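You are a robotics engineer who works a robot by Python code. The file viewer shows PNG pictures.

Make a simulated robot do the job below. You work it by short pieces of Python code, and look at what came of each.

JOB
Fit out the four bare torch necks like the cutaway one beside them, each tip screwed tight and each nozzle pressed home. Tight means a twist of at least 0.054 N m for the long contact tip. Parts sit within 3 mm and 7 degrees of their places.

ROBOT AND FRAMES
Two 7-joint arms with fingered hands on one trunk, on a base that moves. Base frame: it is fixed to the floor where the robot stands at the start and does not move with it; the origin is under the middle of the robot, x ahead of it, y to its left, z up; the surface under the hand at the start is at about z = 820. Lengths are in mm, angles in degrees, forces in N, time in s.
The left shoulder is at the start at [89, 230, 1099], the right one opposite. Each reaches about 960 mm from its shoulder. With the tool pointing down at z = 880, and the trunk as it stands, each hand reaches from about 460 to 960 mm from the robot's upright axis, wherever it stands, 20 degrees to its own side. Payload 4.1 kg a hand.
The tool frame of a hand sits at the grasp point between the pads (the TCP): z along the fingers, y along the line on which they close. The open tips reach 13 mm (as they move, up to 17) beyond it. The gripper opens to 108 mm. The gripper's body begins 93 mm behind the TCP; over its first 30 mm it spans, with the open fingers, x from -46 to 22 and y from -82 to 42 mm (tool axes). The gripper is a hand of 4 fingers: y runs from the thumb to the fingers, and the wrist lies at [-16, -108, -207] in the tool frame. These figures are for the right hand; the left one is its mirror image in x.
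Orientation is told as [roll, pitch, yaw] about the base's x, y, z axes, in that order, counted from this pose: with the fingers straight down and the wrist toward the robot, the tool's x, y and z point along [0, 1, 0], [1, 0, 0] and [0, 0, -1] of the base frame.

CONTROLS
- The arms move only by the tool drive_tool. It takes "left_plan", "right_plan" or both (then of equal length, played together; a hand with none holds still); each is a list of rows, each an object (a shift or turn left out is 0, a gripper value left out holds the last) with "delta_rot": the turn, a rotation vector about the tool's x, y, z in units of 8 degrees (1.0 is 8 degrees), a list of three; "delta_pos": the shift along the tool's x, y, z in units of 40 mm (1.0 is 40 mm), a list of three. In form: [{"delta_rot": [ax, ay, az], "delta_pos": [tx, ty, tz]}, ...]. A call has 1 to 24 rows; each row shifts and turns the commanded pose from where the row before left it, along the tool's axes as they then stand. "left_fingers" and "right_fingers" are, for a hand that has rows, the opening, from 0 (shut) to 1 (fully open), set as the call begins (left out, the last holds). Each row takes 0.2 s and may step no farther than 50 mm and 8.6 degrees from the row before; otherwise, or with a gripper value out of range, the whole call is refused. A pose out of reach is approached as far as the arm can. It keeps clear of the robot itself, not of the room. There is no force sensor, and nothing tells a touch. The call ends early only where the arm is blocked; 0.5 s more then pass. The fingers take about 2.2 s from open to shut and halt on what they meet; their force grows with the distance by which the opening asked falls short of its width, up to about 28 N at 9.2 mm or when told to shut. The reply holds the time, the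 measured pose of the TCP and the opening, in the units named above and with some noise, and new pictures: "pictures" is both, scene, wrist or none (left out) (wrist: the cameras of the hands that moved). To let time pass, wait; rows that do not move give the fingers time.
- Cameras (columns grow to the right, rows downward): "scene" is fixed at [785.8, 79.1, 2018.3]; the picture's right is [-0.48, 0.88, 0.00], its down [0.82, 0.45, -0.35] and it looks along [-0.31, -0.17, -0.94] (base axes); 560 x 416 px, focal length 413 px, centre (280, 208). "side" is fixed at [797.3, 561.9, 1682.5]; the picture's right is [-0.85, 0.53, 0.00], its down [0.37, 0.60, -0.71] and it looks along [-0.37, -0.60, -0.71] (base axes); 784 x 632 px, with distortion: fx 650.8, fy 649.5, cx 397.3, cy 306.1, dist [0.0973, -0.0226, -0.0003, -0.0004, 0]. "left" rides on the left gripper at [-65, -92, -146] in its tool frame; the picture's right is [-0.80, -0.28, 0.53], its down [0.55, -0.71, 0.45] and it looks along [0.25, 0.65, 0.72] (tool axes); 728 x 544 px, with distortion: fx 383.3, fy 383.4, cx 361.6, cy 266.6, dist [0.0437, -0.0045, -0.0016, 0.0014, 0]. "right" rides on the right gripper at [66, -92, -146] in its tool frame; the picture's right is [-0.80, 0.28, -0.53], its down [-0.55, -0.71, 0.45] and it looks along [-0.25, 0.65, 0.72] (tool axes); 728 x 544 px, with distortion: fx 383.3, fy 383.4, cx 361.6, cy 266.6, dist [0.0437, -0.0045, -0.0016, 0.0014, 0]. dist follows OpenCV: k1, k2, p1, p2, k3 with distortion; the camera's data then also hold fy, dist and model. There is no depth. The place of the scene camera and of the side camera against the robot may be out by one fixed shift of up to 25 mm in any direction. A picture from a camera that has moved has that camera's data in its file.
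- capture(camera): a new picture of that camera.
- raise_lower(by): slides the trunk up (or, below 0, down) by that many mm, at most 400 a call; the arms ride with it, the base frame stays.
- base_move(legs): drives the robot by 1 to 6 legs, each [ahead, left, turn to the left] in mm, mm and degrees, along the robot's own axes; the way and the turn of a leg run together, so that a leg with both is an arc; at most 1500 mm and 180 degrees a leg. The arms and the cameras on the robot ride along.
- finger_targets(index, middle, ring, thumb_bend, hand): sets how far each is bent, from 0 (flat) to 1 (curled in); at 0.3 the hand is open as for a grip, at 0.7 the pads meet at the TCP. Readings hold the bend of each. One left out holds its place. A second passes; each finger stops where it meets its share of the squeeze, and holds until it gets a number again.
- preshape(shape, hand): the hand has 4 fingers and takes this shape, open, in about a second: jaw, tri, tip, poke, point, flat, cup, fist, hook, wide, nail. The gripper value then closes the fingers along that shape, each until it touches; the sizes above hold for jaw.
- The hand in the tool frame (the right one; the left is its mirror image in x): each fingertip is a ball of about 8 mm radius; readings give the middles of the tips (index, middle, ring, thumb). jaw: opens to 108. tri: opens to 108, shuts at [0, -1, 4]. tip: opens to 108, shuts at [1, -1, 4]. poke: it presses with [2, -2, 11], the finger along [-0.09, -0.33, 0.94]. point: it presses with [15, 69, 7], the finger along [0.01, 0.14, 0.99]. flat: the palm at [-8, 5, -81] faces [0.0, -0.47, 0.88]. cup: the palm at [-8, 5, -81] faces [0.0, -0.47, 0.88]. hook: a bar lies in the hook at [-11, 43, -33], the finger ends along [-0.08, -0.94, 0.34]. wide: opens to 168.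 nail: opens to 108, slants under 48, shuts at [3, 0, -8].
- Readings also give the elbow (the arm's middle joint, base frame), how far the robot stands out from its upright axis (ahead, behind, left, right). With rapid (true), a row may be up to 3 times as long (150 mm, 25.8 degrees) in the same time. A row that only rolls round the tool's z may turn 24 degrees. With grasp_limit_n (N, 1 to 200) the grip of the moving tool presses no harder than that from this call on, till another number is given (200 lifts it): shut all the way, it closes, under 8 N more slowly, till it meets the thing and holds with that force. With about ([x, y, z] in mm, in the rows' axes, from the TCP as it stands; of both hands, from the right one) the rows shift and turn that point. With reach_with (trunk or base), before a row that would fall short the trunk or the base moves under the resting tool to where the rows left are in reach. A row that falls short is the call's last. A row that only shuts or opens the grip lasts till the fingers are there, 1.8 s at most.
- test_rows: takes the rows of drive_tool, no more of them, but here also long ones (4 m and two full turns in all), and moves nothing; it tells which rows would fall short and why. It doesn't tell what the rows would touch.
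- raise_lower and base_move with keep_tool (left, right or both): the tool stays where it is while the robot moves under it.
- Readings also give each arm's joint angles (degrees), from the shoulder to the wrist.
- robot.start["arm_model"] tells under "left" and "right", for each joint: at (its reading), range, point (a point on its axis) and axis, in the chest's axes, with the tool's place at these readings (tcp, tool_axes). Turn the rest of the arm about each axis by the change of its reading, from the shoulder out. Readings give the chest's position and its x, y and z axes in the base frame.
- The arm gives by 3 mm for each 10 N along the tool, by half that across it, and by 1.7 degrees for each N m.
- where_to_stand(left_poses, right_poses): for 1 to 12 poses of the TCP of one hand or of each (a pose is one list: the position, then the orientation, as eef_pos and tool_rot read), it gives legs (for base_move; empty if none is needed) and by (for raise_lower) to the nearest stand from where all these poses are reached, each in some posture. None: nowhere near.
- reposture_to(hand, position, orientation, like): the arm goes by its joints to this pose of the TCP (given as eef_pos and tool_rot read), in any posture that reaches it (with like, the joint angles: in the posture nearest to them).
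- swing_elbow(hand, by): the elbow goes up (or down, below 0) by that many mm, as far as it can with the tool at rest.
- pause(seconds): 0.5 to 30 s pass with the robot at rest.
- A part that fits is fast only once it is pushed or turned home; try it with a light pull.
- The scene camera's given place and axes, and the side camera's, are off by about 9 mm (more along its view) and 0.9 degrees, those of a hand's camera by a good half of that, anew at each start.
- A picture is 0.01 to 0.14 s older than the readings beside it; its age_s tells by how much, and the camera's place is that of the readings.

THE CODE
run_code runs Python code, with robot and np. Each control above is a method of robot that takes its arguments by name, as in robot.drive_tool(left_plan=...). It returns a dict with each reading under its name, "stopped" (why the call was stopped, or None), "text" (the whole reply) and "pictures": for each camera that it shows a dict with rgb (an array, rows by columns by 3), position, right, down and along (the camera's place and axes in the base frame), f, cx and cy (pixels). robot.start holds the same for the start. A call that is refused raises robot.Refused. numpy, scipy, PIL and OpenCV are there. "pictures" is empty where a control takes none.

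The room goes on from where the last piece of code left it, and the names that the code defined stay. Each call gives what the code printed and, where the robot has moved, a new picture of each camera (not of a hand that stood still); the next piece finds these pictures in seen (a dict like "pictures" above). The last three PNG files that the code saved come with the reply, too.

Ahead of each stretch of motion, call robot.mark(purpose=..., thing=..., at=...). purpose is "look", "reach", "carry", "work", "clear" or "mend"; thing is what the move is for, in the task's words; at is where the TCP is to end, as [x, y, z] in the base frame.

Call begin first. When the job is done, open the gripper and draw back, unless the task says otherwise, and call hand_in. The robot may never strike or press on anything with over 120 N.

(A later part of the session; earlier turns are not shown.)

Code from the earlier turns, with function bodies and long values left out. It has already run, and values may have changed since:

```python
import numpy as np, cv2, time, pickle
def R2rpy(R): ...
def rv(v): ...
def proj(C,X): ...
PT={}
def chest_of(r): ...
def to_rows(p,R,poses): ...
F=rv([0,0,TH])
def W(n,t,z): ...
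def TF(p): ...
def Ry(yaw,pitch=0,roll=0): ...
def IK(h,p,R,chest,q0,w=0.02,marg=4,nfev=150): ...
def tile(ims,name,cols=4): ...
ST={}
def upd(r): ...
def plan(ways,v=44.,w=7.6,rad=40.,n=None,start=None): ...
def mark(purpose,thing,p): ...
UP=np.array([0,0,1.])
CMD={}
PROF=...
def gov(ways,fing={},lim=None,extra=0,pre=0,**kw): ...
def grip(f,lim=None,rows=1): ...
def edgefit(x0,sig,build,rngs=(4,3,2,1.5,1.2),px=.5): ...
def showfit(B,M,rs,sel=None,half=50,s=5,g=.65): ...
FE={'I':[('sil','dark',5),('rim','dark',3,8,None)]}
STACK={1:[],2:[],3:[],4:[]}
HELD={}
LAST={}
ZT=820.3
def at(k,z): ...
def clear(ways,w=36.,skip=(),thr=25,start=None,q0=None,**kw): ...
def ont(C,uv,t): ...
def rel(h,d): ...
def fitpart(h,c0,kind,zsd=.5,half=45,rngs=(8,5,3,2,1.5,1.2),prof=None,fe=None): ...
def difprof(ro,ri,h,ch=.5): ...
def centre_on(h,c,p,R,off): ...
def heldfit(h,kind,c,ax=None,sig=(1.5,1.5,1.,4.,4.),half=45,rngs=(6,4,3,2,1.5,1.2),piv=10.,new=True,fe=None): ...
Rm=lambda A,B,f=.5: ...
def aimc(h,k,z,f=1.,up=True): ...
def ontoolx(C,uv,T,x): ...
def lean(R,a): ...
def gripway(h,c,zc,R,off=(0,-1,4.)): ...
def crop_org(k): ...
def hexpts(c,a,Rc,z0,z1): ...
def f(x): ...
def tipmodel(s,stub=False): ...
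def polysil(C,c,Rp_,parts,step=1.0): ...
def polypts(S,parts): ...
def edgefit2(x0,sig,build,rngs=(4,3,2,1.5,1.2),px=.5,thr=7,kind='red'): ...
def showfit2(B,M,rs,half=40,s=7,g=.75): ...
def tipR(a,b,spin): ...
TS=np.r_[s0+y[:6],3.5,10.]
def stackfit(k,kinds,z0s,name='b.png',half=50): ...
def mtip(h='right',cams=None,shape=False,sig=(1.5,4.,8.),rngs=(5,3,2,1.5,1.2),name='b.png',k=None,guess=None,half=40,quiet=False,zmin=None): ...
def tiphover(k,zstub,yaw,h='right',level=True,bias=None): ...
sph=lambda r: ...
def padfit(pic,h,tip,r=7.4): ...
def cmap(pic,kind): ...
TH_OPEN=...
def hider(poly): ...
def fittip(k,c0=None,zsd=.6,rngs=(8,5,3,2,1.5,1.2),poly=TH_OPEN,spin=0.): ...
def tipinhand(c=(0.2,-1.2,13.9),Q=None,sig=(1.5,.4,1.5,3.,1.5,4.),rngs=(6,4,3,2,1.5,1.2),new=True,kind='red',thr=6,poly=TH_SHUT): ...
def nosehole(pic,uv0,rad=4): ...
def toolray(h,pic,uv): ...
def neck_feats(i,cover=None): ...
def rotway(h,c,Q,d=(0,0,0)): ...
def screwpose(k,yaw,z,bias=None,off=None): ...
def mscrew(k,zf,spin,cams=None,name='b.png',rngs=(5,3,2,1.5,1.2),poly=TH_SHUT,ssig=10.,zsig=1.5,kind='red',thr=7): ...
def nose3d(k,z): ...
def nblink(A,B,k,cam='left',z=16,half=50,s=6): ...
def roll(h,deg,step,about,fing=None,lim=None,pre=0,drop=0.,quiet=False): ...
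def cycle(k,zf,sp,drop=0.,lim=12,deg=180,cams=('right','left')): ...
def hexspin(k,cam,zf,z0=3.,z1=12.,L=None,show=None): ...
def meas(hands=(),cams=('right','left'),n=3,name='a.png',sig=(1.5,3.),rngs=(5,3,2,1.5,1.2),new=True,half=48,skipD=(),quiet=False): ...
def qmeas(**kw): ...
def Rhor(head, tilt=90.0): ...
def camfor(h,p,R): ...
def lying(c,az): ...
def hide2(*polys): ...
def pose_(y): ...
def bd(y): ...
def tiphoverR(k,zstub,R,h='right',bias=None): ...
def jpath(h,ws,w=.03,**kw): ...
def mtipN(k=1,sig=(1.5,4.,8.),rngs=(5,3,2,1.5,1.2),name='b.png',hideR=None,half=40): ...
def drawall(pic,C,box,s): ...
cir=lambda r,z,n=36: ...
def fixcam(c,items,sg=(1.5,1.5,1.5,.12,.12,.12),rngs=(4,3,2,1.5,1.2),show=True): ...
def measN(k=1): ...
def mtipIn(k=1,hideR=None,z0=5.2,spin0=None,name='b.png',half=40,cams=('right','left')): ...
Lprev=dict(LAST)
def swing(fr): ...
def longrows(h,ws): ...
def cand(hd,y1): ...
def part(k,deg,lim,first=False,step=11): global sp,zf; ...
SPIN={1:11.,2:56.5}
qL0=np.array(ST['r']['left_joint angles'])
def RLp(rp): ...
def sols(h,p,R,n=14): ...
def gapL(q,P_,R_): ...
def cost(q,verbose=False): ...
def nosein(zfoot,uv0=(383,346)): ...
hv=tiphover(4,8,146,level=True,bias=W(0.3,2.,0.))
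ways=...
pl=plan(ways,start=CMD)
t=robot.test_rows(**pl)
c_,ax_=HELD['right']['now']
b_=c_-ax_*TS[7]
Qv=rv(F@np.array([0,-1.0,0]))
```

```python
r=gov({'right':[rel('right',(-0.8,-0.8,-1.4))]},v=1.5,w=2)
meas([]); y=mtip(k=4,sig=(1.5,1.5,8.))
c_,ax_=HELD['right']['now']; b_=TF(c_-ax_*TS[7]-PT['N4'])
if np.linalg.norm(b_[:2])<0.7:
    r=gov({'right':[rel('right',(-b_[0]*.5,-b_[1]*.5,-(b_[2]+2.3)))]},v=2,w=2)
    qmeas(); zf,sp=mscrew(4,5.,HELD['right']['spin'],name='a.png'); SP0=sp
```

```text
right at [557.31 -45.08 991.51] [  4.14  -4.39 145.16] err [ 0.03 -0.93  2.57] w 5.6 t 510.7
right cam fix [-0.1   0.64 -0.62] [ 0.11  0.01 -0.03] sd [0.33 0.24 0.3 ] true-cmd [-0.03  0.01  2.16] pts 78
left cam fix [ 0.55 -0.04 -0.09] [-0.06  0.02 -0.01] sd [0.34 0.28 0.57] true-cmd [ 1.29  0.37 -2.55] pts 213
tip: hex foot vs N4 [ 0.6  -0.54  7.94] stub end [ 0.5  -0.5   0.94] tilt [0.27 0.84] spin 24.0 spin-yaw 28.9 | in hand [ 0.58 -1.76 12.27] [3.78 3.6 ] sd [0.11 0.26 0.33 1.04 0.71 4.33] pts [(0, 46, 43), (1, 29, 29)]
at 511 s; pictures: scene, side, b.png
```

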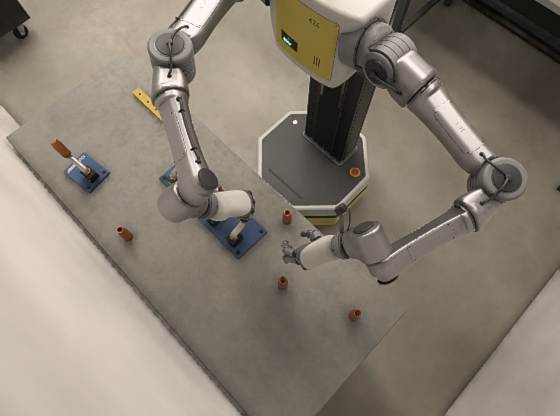

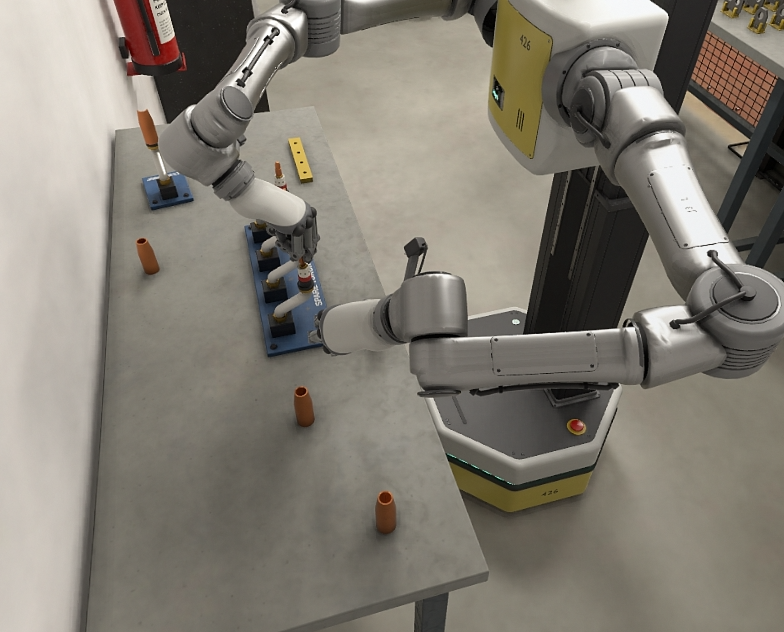

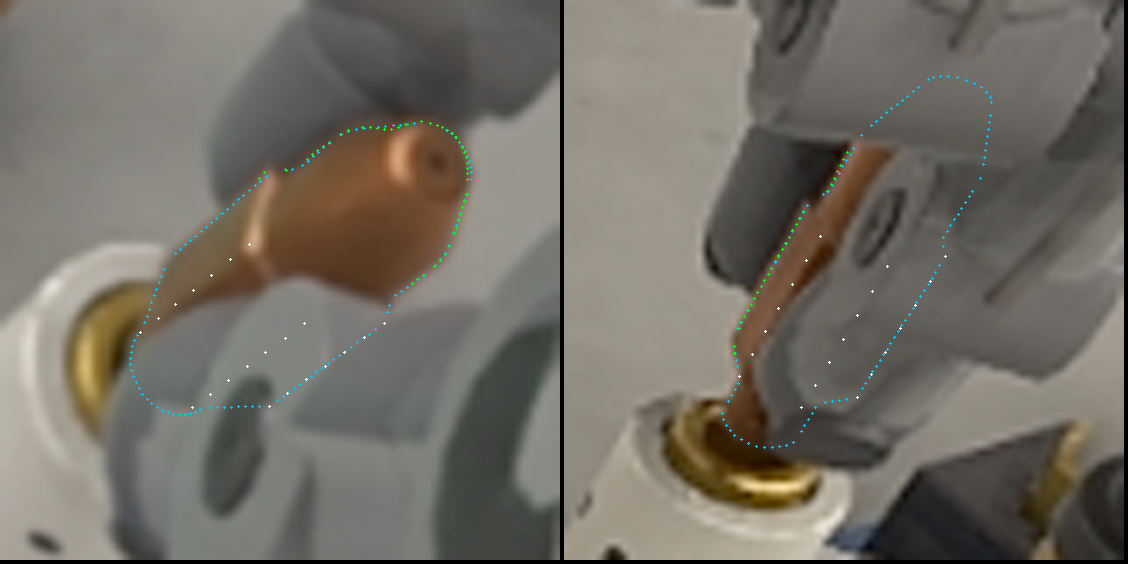

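```python
r=gov({'right':[rel('right',(-0.45,0.35,-3.3))]},v=1.8,w=2)
meas([]); zf,sp=mscrew(4,5.,HELD['right']['spin'],name='a.png'); SP0=sp
```

```text
right at [556.94 -44.33 988.68] [  4.03  -4.41 145.13] err [ 0.11 -0.53  3.04] w 5.5 t 511.3
right cam fix [-0.4   0.61 -0.65] [0.07 0.02 0.01] sd [0.33 0.24 0.3 ] true-cmd [-0.37  0.24  2.54] pts 79
left cam fix [ 0.59 -0.03 -0.28] [-0.08  0.01 -0.02] sd [0.37 0.27 0.59] true-cmd [ 1.45  0.24 -2.7 ] pts 212
N4 tip: foot z 5.10 xy [0.12 0.06] tilt [-0.01  0.2 ] spin 24.6 flat-yaw 29.5 | foot in tool [ 0.41 -2.   12.16] sd z 0.29 spin 4.2 [(0, 46, 43), (1, 28, 28)]
at 511 s; pictures: scene, right, side, a.png
```

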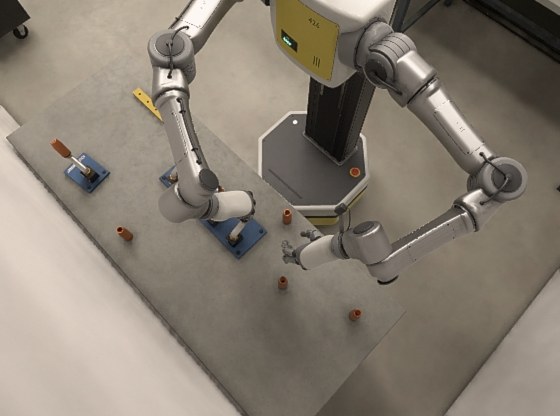

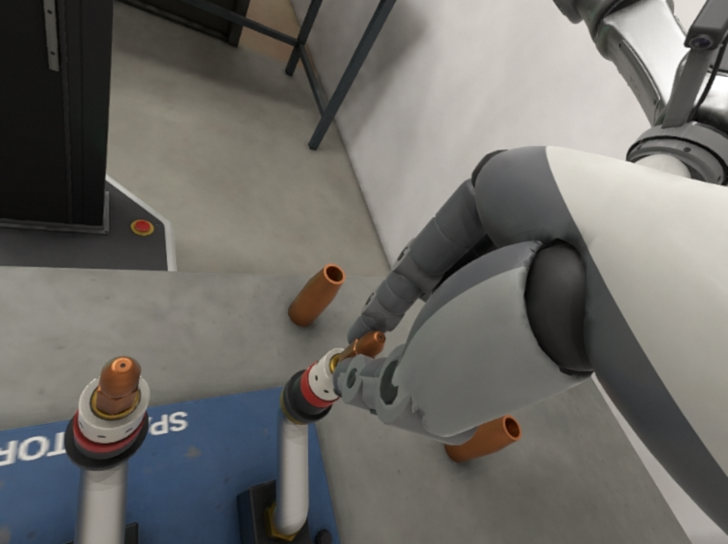

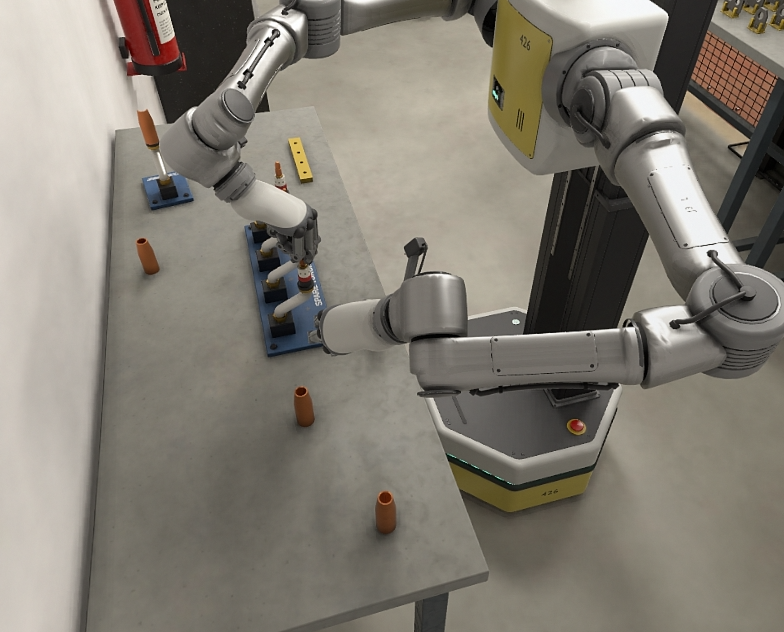

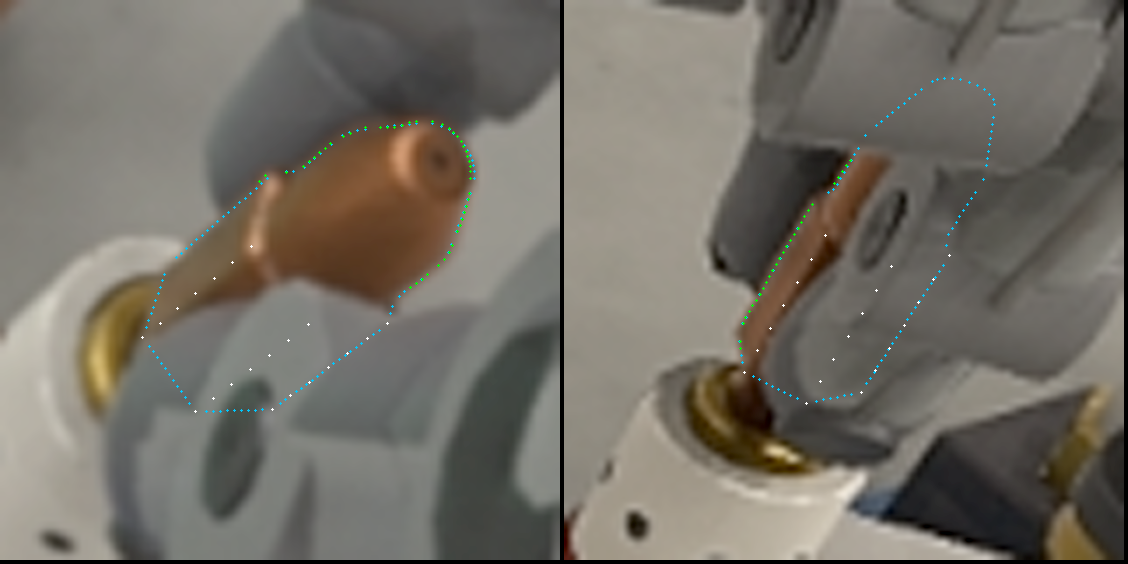

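```python
p0,R0_=CMD['right']; pin=np.array([0.85,-1.4,3.5]); A0_=p0+R0_@pin; print(TF(A0_-PT['N4']))
Rup=Ry(146); Aend=A0_+W(-0.3,-0.8,0.3)
k_=np.ones(21); k_[0]=.5; k_[-1]=.5; a_=np.cumsum(k_)/k_.sum(); seq=[]
for u in a_:
    f_=np.clip((u-.3)/.7,0,1); Rk=rv([0,0,-160*u])@Rm(R0_,Rup,f_); A=A0_+(Aend-A0_)*u-UP*0.7*min(1,u*6)
    seq.append((A-Rk@pin,Rk))
rows=to_rows(p0,R0_,seq); print(max(np.linalg.norm(r_['delta_rot']) for r_ in rows)*8)
t=robot.test_rows(right_plan=rows); print(t['text'][:100])
if 'every row' in t['text']:
    mark('work','contact tip',seq[-1][0])
    r=upd(robot.drive_tool(right_plan=rows,right_fingers=0.,grasp_limit_n=10)); CMD['right']=seq[-1]; print(r['stopped'],r['right_joint angles'],r['right_grip_width'])
    meas([]); HIST=[dict(LAST)]; zf,sp=mscrew(4,zf-.55,sp-160,name='b.png'); print(hexspin(4,'left',zf))
```

```text
[ 0.69 -0.1  11.26]
8.009254824139655
every row is in reach
right fingertips at the last pose, as now bent (base frame): [[531.0, -207.0, 
None [99.9, 9.6, -87.6, 99.1, 63.8, -94.5, 126.4] 6.8
right cam fix [-0.11 -1.45 -0.69] [-0.1   0.02 -0.06] sd [0.31 0.2  0.39] true-cmd [ 0.47 -0.61  0.94] pts 186
left cam fix [ 0.48  0.44 -0.07] [-0.06  0.02  0.02] sd [0.4  0.29 0.62] true-cmd [ 1.14  1.18 -2.52] pts 201
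N4 tip: foot z 4.98 xy [0.04 0.15] tilt [-0.44 -0.4 ] spin -136.9 flat-yaw 27.9 | foot in tool [ 2.22 -2.63 10.31] sd z 0.18 spin 3.8 [(0, 55, 55), (1, 54, 54)]
(np.float64(48.75366928227015), np.float64(-0.5227520200941298))
at 516 s; pictures: scene, right, side, b.png
```

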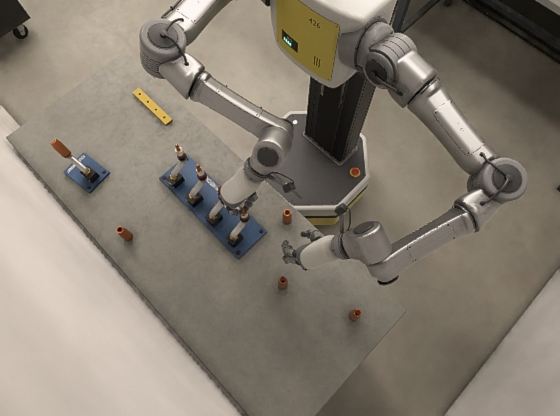

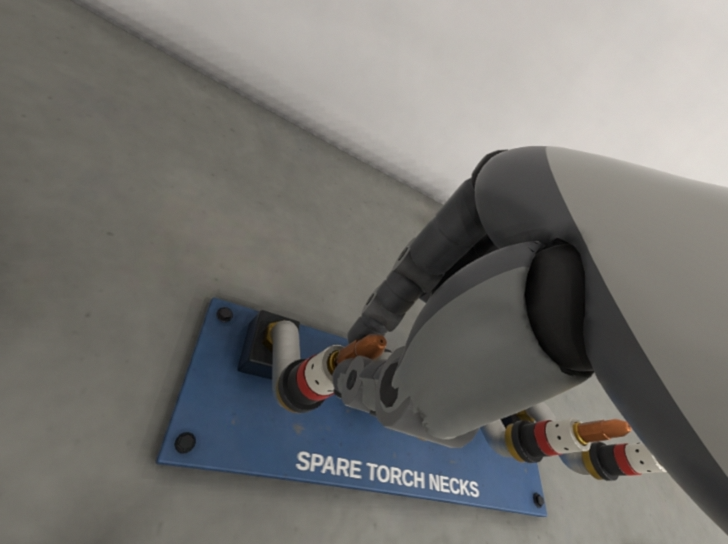

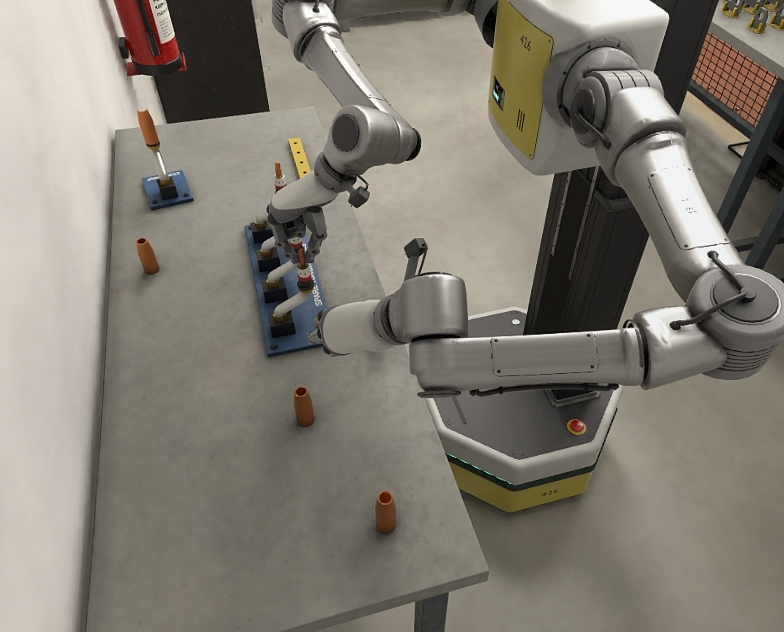

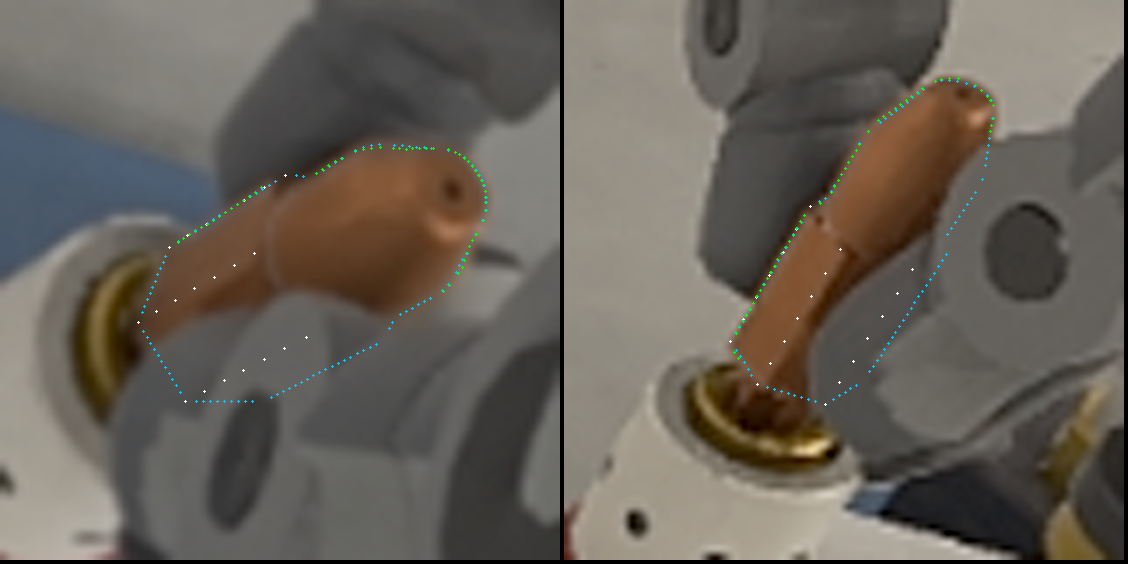

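```python
OFFT=np.array([0.6,-1.4,0])
r=gov({'right':[rel('right',(-0.6,1.0,0))]},fing={'right':.2},extra=1)
r=roll('right',180,18,OFFT,fing=.2,quiet=True)
r=roll('right',-180,13,OFFT,fing=0,lim=12,pre=1)
qmeas(); HIST.append(dict(LAST)); zprev=zf; zf,sp=mscrew(4,zf-.62,sp-180,name='b.png')
if 0.2<zprev-zf<1.3: zf,sp=cycle(4,zf,sp,0.,lim=12)
```

```text
right at [558.88 -46.82 987.02] [  0.08   0.09 -14.56] err [ 1.45 -0.5   1.8 ] w 11.8 t 517.3
right yaw -14.6 err [1.52 1.03 1.61] w 4.8 tips [1.8, 9.9, 5.4] [-0.1, -11.6, 3.2] t 524.8
N4 tip: foot z 3.99 xy [ 0.11 -0.02] tilt [0.15 0.12] spin -318.4 flat-yaw 26.2 | foot in tool [ 0.92 -2.3  10.78] sd z 0.18 spin 4.2 [(0, 54, 51), (1, 51, 51)]
right yaw -14.6 err [1.19 0.65 1.14] w 4.4 tips [1.2, 9.4, 5.9] [-0.3, -12.0, 2.3] t 533.1
N4 tip: foot z 3.75 xy [0.02 0.16] tilt [-0.48 -0.4 ] spin -495.9 flat-yaw 28.7 | foot in tool [ 1.26 -2.56 10.1 ] sd z 0.19 spin 3.9 [(0, 52, 52), (1, 51, 51)]
at 533 s; pictures: scene, side, b.png, a.png
```

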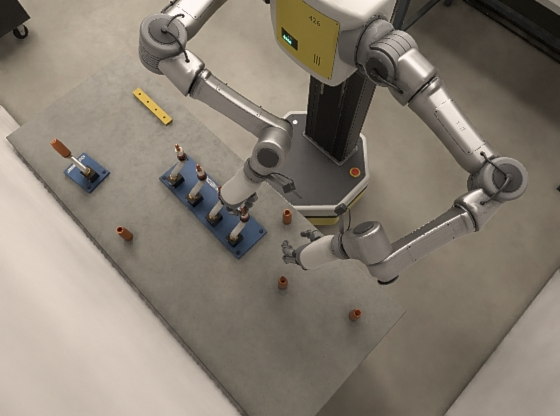

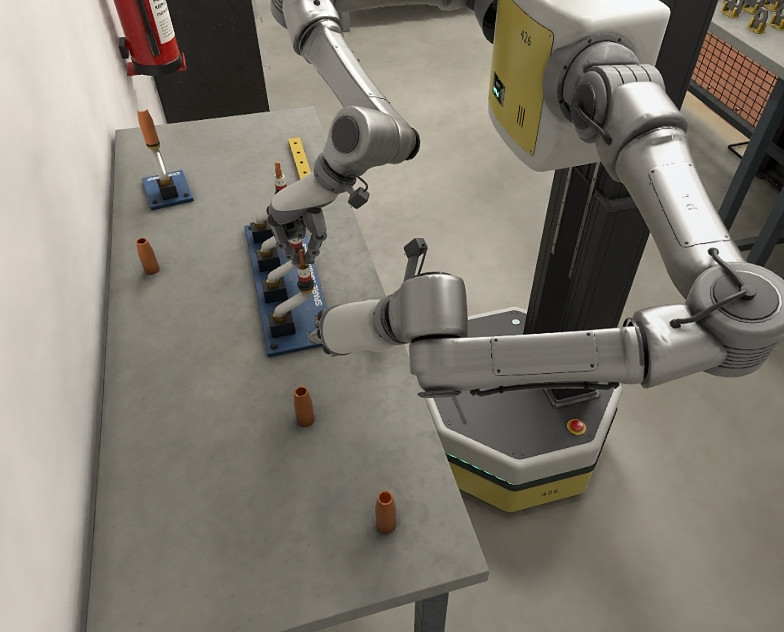

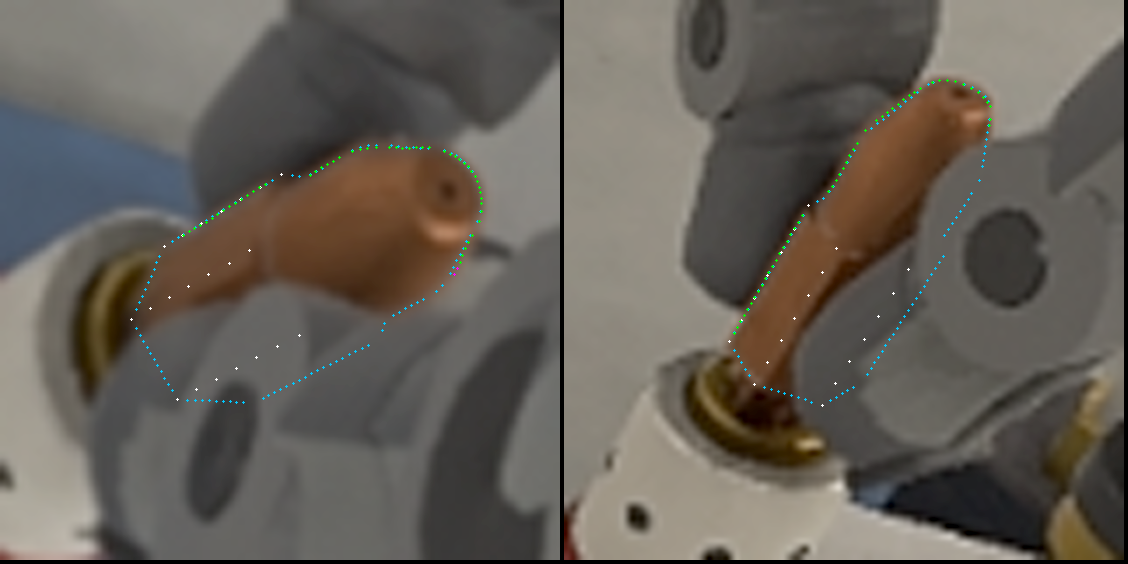

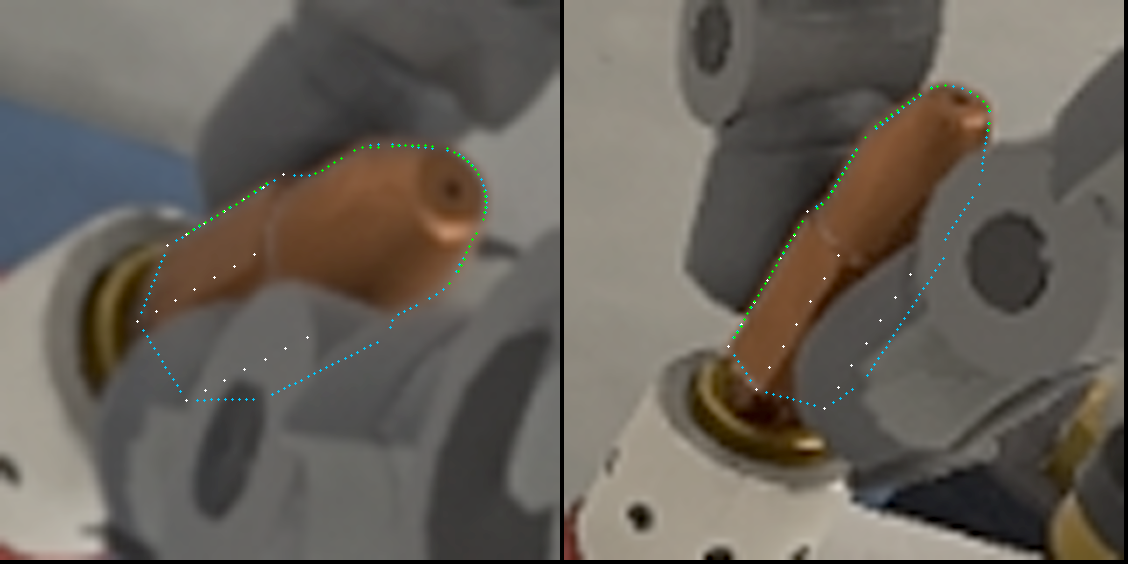

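```python
for d in (0.,0.,0.,0.):
    zprev=zf; zf,sp=cycle(4,zf,sp,d,lim=12); print(hexspin(4,'left',zf))
    if not(0.0<zprev-zf<1.3): print('check'); break
```

```text
right yaw -14.6 err [1.85 0.68 0.96] w 4.8 tips [1.2, 9.0, 4.6] [-0.7, -12.8, 3.0] t 541.4
N4 tip: foot z 2.80 xy [0.09 0.06] tilt [ 0.04 -0.16] spin -676.2 flat-yaw 28.5 | foot in tool [ 1.31 -2.43 11.33] sd z 0.19 spin 4.1 [(0, 52, 51), (1, 52, 52)]
(np.float64(47.73855979909233), np.float64(-0.4681633843315972))
right yaw -14.6 err [2.01 1.58 0.46] w 5.6 tips [1.1, 8.7, 3.6] [-0.7, -11.8, 2.2] t 550.1
N4 tip: foot z 2.23 xy [ 0.06 -0.  ] tilt [-0.24 -0.21] spin -861.2 flat-yaw 23.4 | foot in tool [ 0.71 -2.1  11.96] sd z 0.24 spin 4.5 [(0, 51, 51), (1, 51, 42)]
(np.float64(49.749585693101366), np.float64(-0.3235602719443185))
right yaw -14.4 err [0.58 0.26 0.68] w 5.9 tips [0.8, 7.8, 3.5] [0.2, -13.5, 3.8] t 558.6
N4 tip: foot z 1.72 xy [-0.04  0.04] tilt [-0.35 -0.04] spin -1045.6 flat-yaw 19.0 | foot in tool [ 1.5  -2.76 12.66] sd z 0.20 spin 4.5 [(0, 43, 40), (1, 50, 50)]
(np.float64(47.850837194512636), np.float64(-0.43506116337246364))
right yaw -14.7 err [0.44 0.58 1.23] w 6.2 tips [3.2, 8.6, 4.4] [0.1, -13.3, 1.6] t 567.4
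N4 tip: foot z 1.02 xy [-0.11  0.04] tilt [-0.39  0.1 ] spin -1212.7 flat-yaw -28.2 | foot in tool [ 1.44 -2.82 12.99] sd z 0.18 spin 4.1 [(0, 42, 42), (1, 52, 52)]
(np.float64(55.86956174642212), np.float64(-0.3028916041056315))
at 567 s; pictures: scene, side, a.png
```

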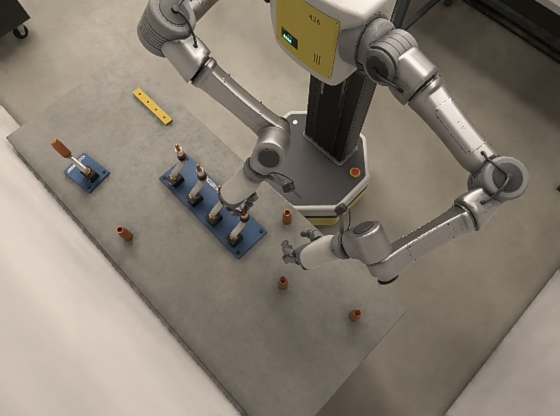

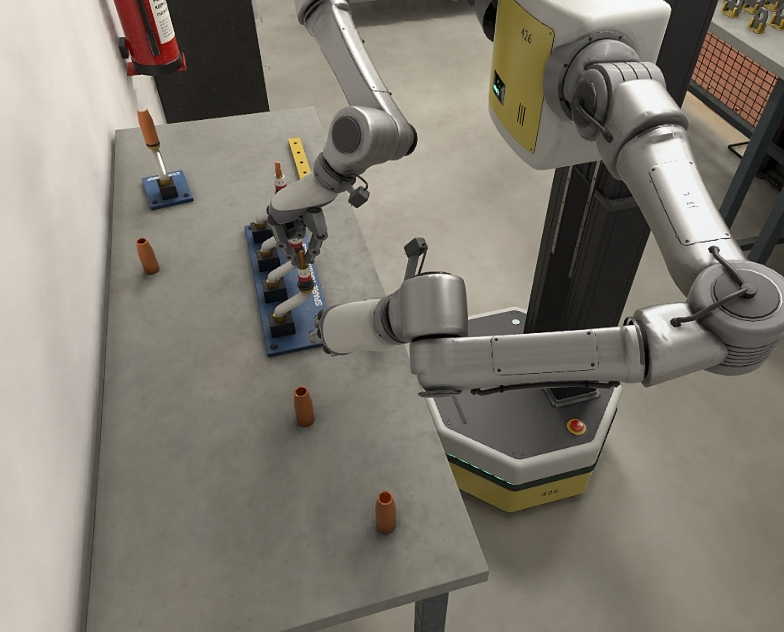

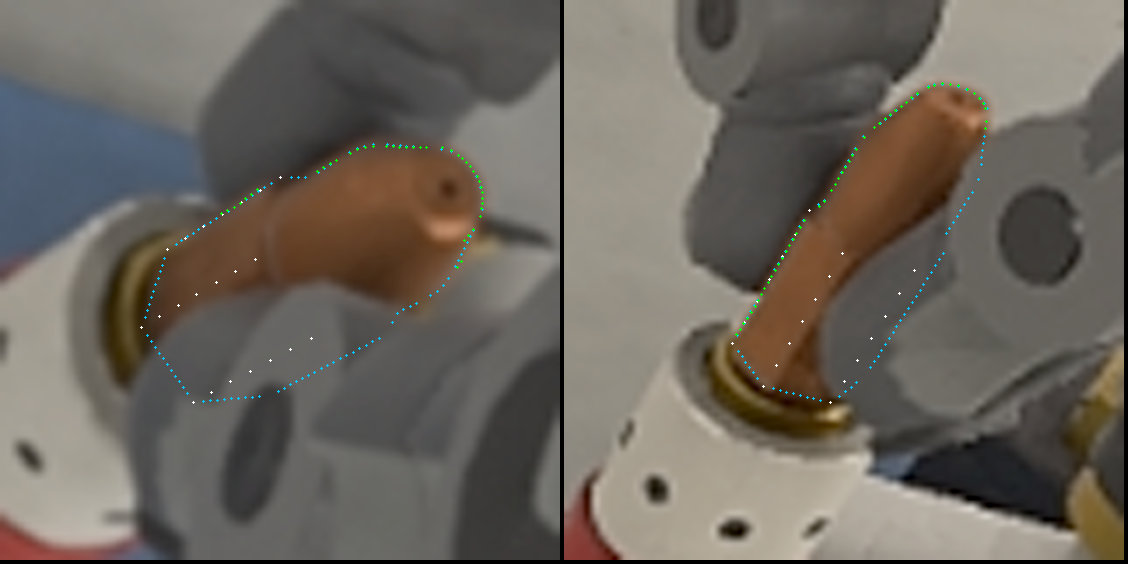

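```python
r=roll('right',180,18,OFFT,fing=.2,pre=1,quiet=True)
rows=[{'delta_rot':[0,0,13/8.]}]*18
t=robot.test_rows(right_plan=rows); print(t['text'][:300])
pz=CMD['right'][0]
clear({'right':[(pz,Ry(a)) for a in (120,75,30,-14,-45,-68)]},w=22,thr=50,skip=('N4','S4','N3','S3'))
```

```text
every row is in reach
right fingertips at the last pose, as now bent (base frame): [[523.0, -218.0, 983.0], [510.0, -196.0, 1038.0], [493.0, -195.0, 1047.0], [518.0, -180.0, 984.0]]
33 rows; end q {'right': [100.0, -5.0, -83.0, 71.0, 85.0, -114.0, 162.0]} near: {('LR', 'cam', 'wrist'): (53, 32), ('LR', 'cam', 'fore'): (58, 32)}
at 571 s; pictures: scene, right, side
```

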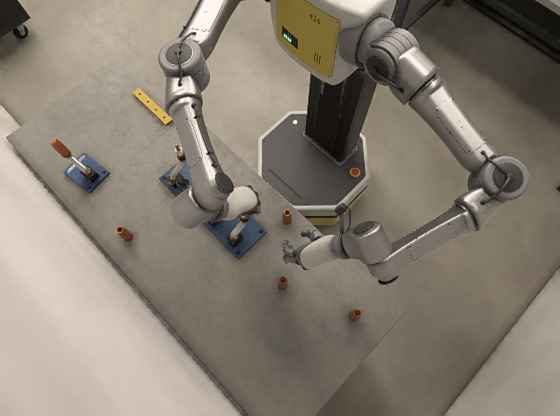

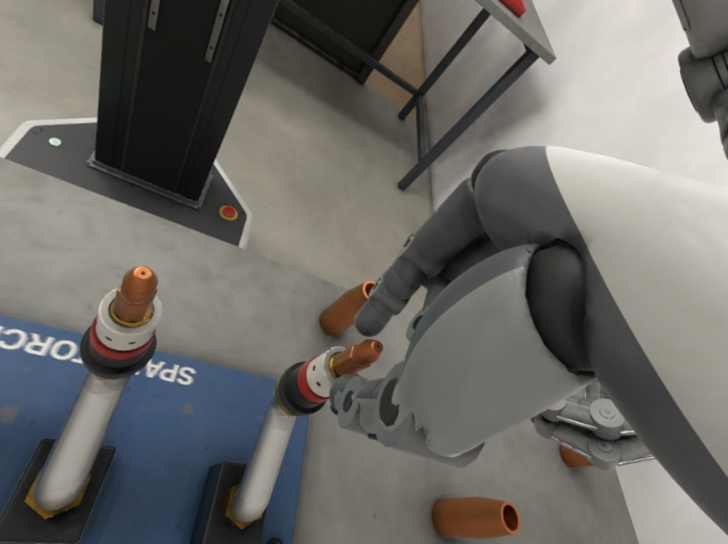

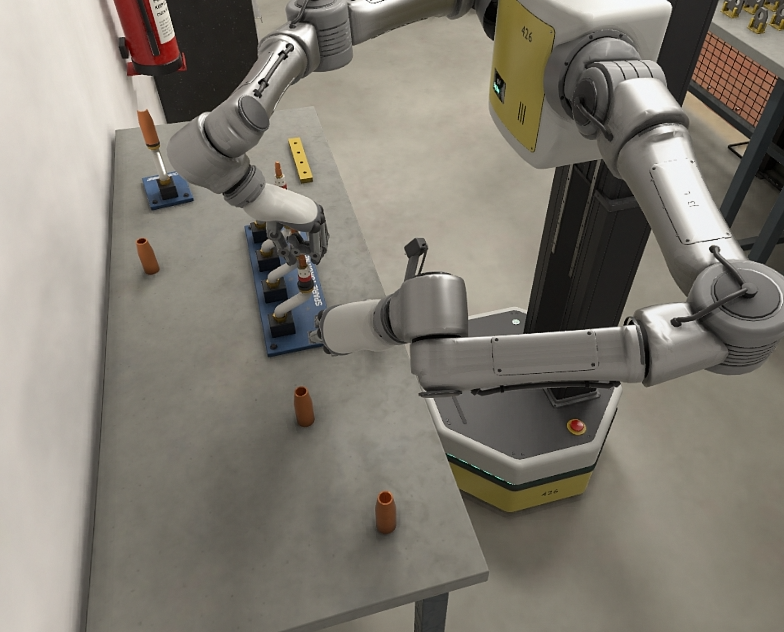

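```python
qmeas(); zf,sp=mscrew(4,zf,-1208.,poly=TH_OPEN,name=None); print([hexspin(4,c,zf) for c in ('left','right')])
r=roll('right',-204,13,OFFT,fing=0,lim=21,pre=1); qmeas(); HIST.append(dict(LAST)); p,R=LAST['TT']['right']; print('foot in tool',R.T@(PT['N4']-p),hexspin(4,'left',0.))
r=roll('right',-26,4,OFFT,fing=0,lim=22); qmeas(); HIST.append(dict(LAST)); p,R=LAST['TT']['right']; print('foot in tool',R.T@(PT['N4']-p),r['right_joint angles'])
```

```text
N4 tip: foot z 0.67 xy [0.15 0.13] tilt [-0.11  0.33] spin -1209.4 flat-yaw -24.6 | foot in tool [ 1.21 -3.21 14.88] sd z 0.34 spin 1.8 [(0, 54, 49), (1, 29, 28)]
[(np.float64(50.83893388816472), np.float64(0.3080805672539605)), (np.float64(55.37552598937958), np.float64(-0.2751033835940891))]
right yaw -38.6 err [ 1.84 -0.15  1.44] w 4.5 tips [2.4, 7.4, 3.9] [0.6, -12.0, 3.4] t 576.5
foot in tool [ 1.01 -2.27 14.93] (np.float64(10.591303188480254), np.float64(0.06629427274068196))
right yaw -64.7 err [3.11 1.04 0.79] w 4.4 tips [1.9, 7.3, 4.2] [0.0, -13.4, 3.2] t 578.6
foot in tool [-2.18 -2.27 15.73] [110.0, -3.6, -93.7, 73.6, 96.4, -102.3, 159.6]
at 579 s; pictures: scene, right, side
```

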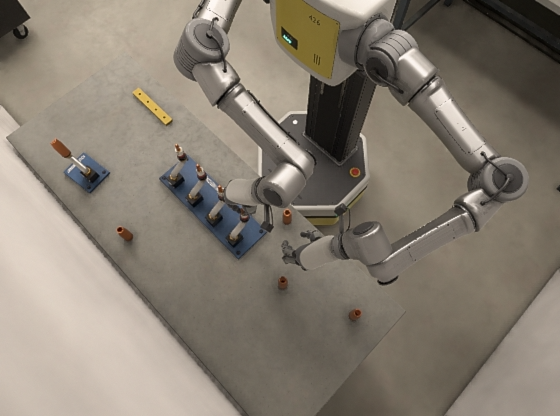

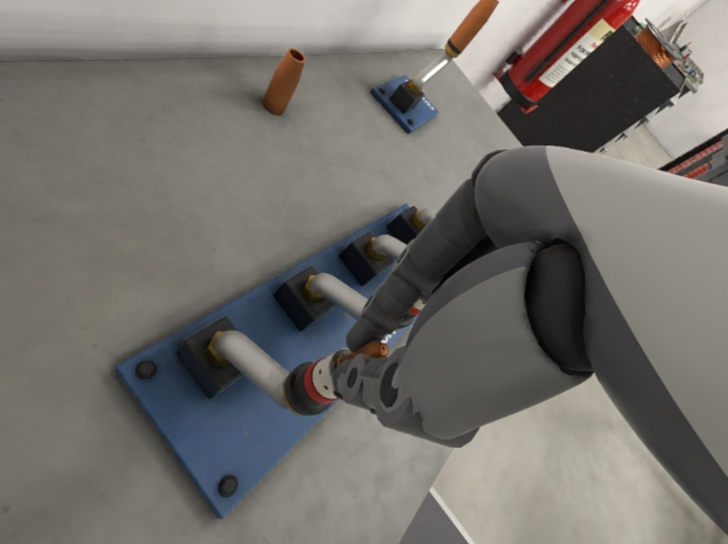

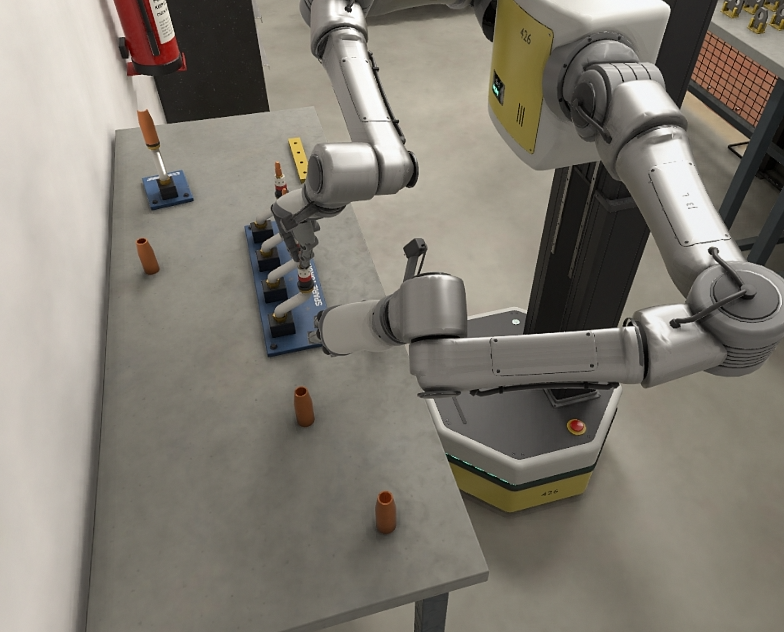

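```python
r=grip({'right':0.24})
qmeas(); HIST.append(dict(LAST)); print([hexspin(4,c,0.) for c in ('left','right')])
z2,s2=mscrew(4,0.,-1412,poly=TH_OPEN,name='a.png',ssig=15.); print(SP0)
```

```text
right w 24.2 tips [[-0.1, 21.7, 5.1], [-9.4, -3.7, -56.0], [-26.0, -6.7, -61.5], [-1.0, -22.1, 2.2]] circum (array([21.62, -0.66]), np.float64(31.170162709922735)) err [0.22 0.99 1.08] t 580.0 None
[(np.float64(10.895521355047904), np.float64(0.0)), (np.float64(8.846881168133422), np.float64(0.18391920460595024))]
N4 tip: foot z -0.21 xy [ 0.12 -0.04] tilt [0.04 0.35] spin -1414.5 flat-yaw 0.1 | foot in tool [ 1.82 -2.22 15.45] sd z 0.51 spin 1.3 [(0, 73, 69)]
24.62355389864994
at 580 s; pictures: scene, right, side, a.png
```

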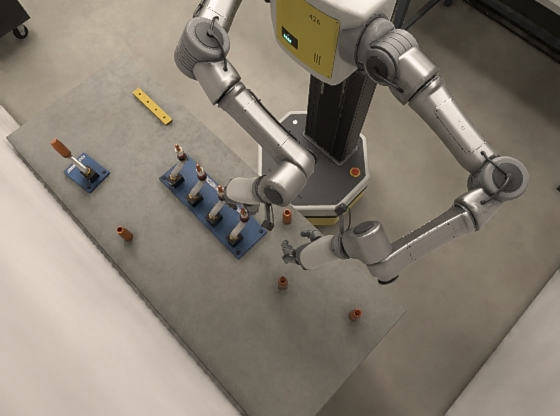

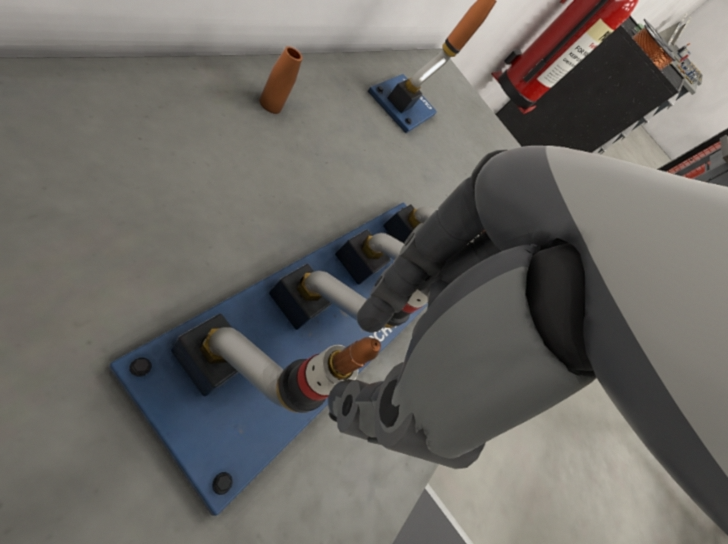

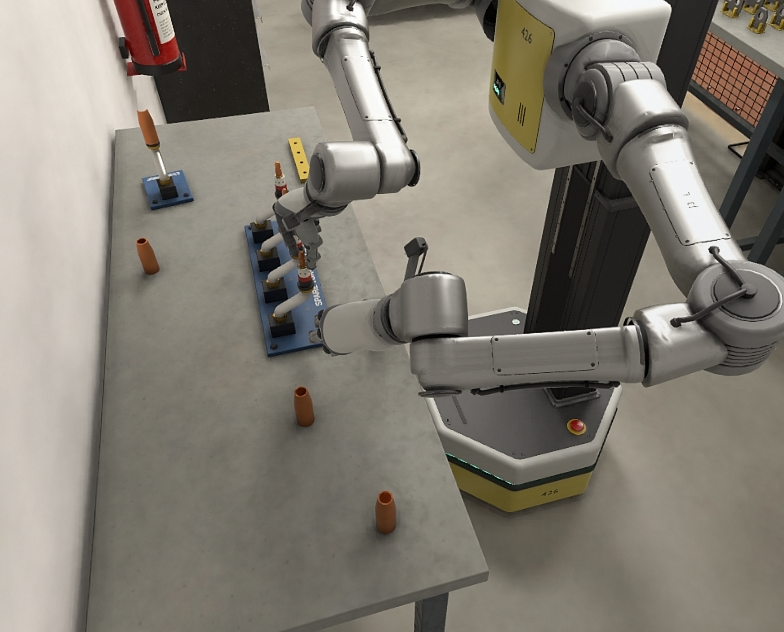

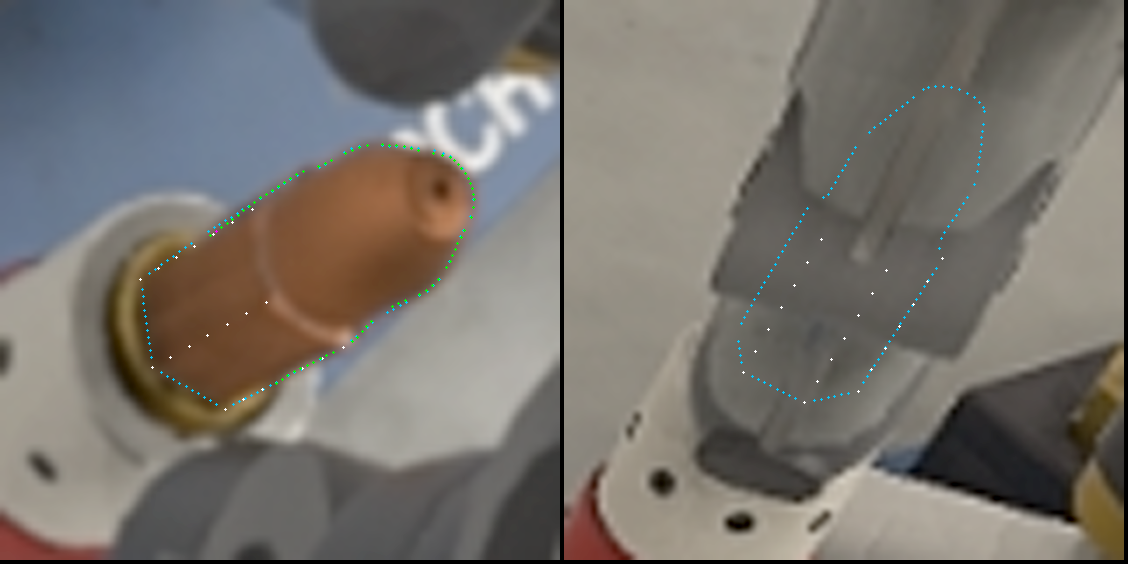

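```python
STACK[4].append(('T',np.zeros(3),UP)); SPIN[4]=25.5
def nozprof(s):
    ro,z1,rt,h,rti=s[:5]
    return [(11.5,0),(ro-.5,0),(ro,.5),(ro,z1),(rt,h-.4),(rt-.4,h),(rti,h)]
ZS=np.array([13.5,42.,10.,73.,7.5])
FE['Z']=[('sil','red',6)]
picL=LAST['P']['left']; CL_=LAST['Cs']['left']; picR=LAST['P']['right']; CR_=LAST['Cs']['right']
Lz=HIST[0]
views=[(picL,CL_,'Z2'),(picR,CR_,'Z1'),(Lprev['P']['left'],Lprev['Cs']['left'],'Z1')]
def bd(y):
    pr=nozprof(ZS+np.r_[y[:4],0]); off={'Z2':y[4:6],'Z1':y[6:8]}
    return [(pc,Cc_,at(k,ZT)+W(*off[k],0),pr,UP,[('sil','red',6)]) for pc,Cc_,k in views]
y,sd,M,rs=edgefit(np.zeros(8),[1,8,1,1.5,3,3,3,3],bd,rngs=(6,4,3,2,1.5,1.2))
print(ZS[:4]+y[:4],y[4:],sd)
tile(showfit(bd(y),M,rs,half=45,s=6),'a.png',3)
```

```text
[13.6  43.42  9.87 71.92] [-0.89  0.72 -0.13 -0.09] [0.04 0.59 0.07 0.15 0.04 0.12 0.11 0.11]
at 580 s; pictures: a.png
```

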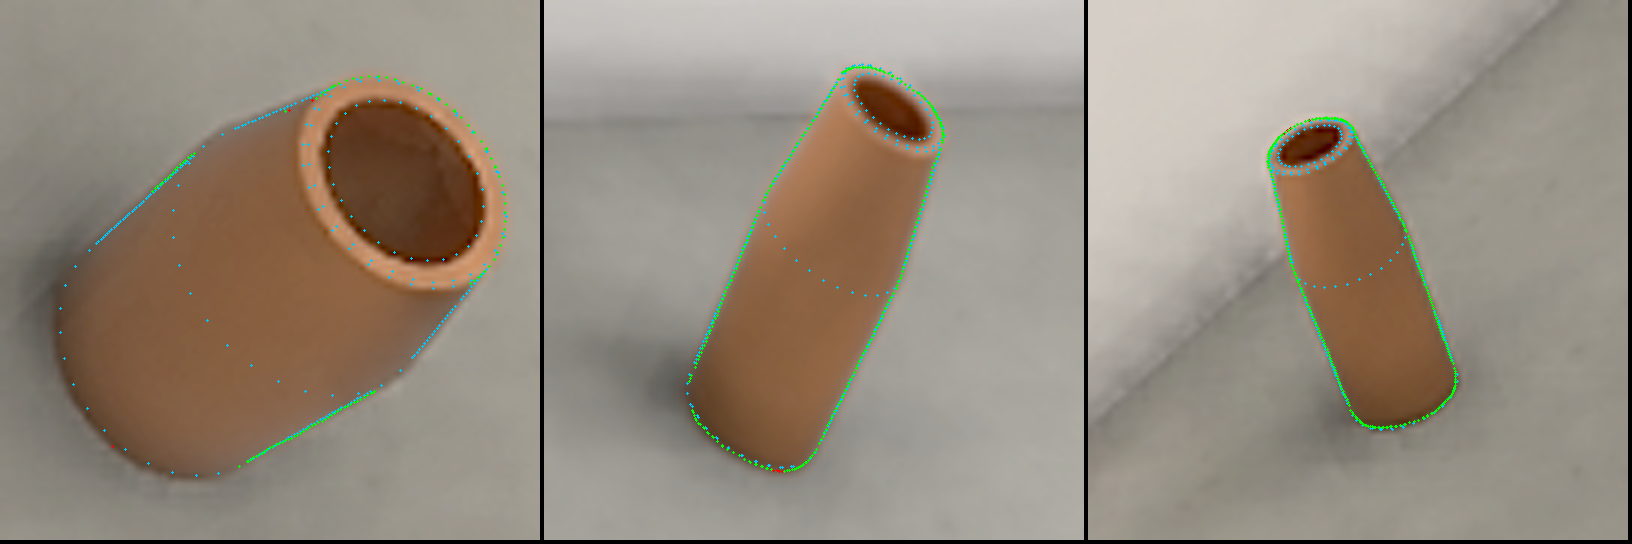

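```python
ZS=np.array([13.7,43.3,10.0,72.1,7.6]); PROF['Z']=nozprof(ZS); FE['Z']=[('sil','red',6),('rim','dark',8,6,None)]
PT['Z2']=PT['Z2']+W(-.9,.7,0)
ch=chest_of(ST['r']); GZ=36.
for yl in (-25,-15,-5):
  for z in (1045,1010,972):
    p_=PT['N4']*[1,1,0]+UP*z; R_=Ry(yl); C=camfor('left',p_,R_); q,e=IK('left',p_,R_,ch,qL0,marg=3)
    print('L',yl,z,q.round(),round(e,1),'sees N2 +70,+30,0,-40',[proj(C,PT['N2']+UP*d).round().tolist() for d in (70,30,0,-40)])
for yr in (30,45,60):
  for z in (1045,1010,972):
    p_=PT['N2']*[1,1,0]+UP*z; R_=Ry(yr); C=camfor('right',p_,R_); q,e=IK('right',p_,R_,ch,[90,47,-94,128,46,-60,85],marg=3)
    print('R',yr,z,q.round(),round(e,1),'sees N4',[proj(C,PT['N4']+UP*d).round().tolist() for d in (70,30,0,-40)])
```

```text
L -25 1045 [  78.   76.  -68.  116. -103.   58. -142.] 0.0 sees N2 +70,+30,0,-40 [[587.0, 46.0], [595.0, 107.0], [600.0, 143.0], [605.0, 181.0]]
L -25 1010 [  74.   75.  -69.  117. -108.   56. -140.] 0.0 sees N2 +70,+30,0,-40 [[579.0, -25.0], [588.0, 55.0], [594.0, 100.0], [600.0, 148.0]]
L -25 972 [  70.   73.  -69.  117. -113.   54. -138.] 0.0 sees N2 +70,+30,0,-40 [[567.0, -135.0], [580.0, -21.0], [587.0, 41.0], [595.0, 103.0]]
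L -15 1045 [  79.   74.  -67.  119. -109.   65. -128.] 0.0 sees N2 +70,+30,0,-40 [[658.0, 51.0], [656.0, 118.0], [655.0, 156.0], [655.0, 197.0]]
L -15 1010 [  75.   73.  -68.  119. -114.   64. -126.] 0.0 sees N2 +70,+30,0,-40 [[661.0, -31.0], [658.0, 60.0], [656.0, 110.0], [655.0, 162.0]]
L -15 972 [  70.   71.  -68.  119. -119.   62. -124.] 0.0 sees N2 +70,+30,0,-40 [[666.0, -164.0], [660.0, -26.0], [658.0, 45.0], [656.0, 113.0]]
L -5 1045 [  80.   72.  -67.  120. -113.   73. -115.] 0.0 sees N2 +70,+30,0,-40 [[739.0, 68.0], [724.0, 140.0], [715.0, 180.0], [707.0, 222.0]]
L -5 1010 [  76.   71.  -67.  121. -118.   72. -113.] 0.0 sees N2 +70,+30,0,-40 [[759.0, -26.0], [737.0, 78.0], [725.0, 132.0], [714.0, 186.0]]
L -5 972 [  71.   69.  -67.  121. -123.   71. -112.] 0.0 sees N2 +70,+30,0,-40 [[796.0, -188.0], [758.0, -19.0], [740.0, 61.0], [725.0, 136.0]]
R 30 1045 [ 96.  50. -91. 130.  54. -62.  84.] 0.0 sees N4 [[158.0, 47.0], [148.0, 108.0], [142.0, 144.0], [135.0, 183.0]]
R 30 1010 [ 92.  48. -93. 129.  48. -62.  86.] 0.0 sees N4 [[169.0, -25.0], [157.0, 55.0], [149.0, 101.0], [141.0, 149.0]]
R 30 972 [ 88.  46. -95. 128.  42. -62.  87.] 0.0 sees N4 [[186.0, -135.0], [169.0, -20.0], [159.0, 41.0], [149.0, 104.0]]
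R 45 1045 [ 96.  52. -92. 128.  58. -50.  67.] 0.0 sees N4 [[245.0, 60.0], [226.0, 112.0], [215.0, 143.0], [202.0, 178.0]]
R 45 1010 [ 93.  51. -94. 127.  52. -49.  69.] 0.0 sees N4 [[266.0, 2.0], [242.0, 67.0], [229.0, 106.0], [213.0, 148.0]]
R 45 972 [ 89.  49. -96. 126.  46. -49.  71.] 0.0 sees N4 [[295.0, -83.0], [264.0, 6.0], [247.0, 56.0], [228.0, 109.0]]
R 60 1045 [ 96.  53. -91. 125.  70. -42.  44.] 0.0 sees N4 [[316.0, 84.0], [292.0, 128.0], [277.0, 155.0], [260.0, 186.0]]
R 60 1010 [ 95.  52. -96. 125.  63. -38.  48.] 0.0 sees N4 [[342.0, 36.0], [313.0, 90.0], [295.0, 123.0], [275.0, 160.0]]
R 60 972 [  92.   50. -100.  123.   55.  -36.   52.] 0.0 sees N4 [[379.0, -32.0], [341.0, 39.0], [318.0, 80.0], [294.0, 125.0]]
at 580 s; pictures: none, as the robot has not moved
```

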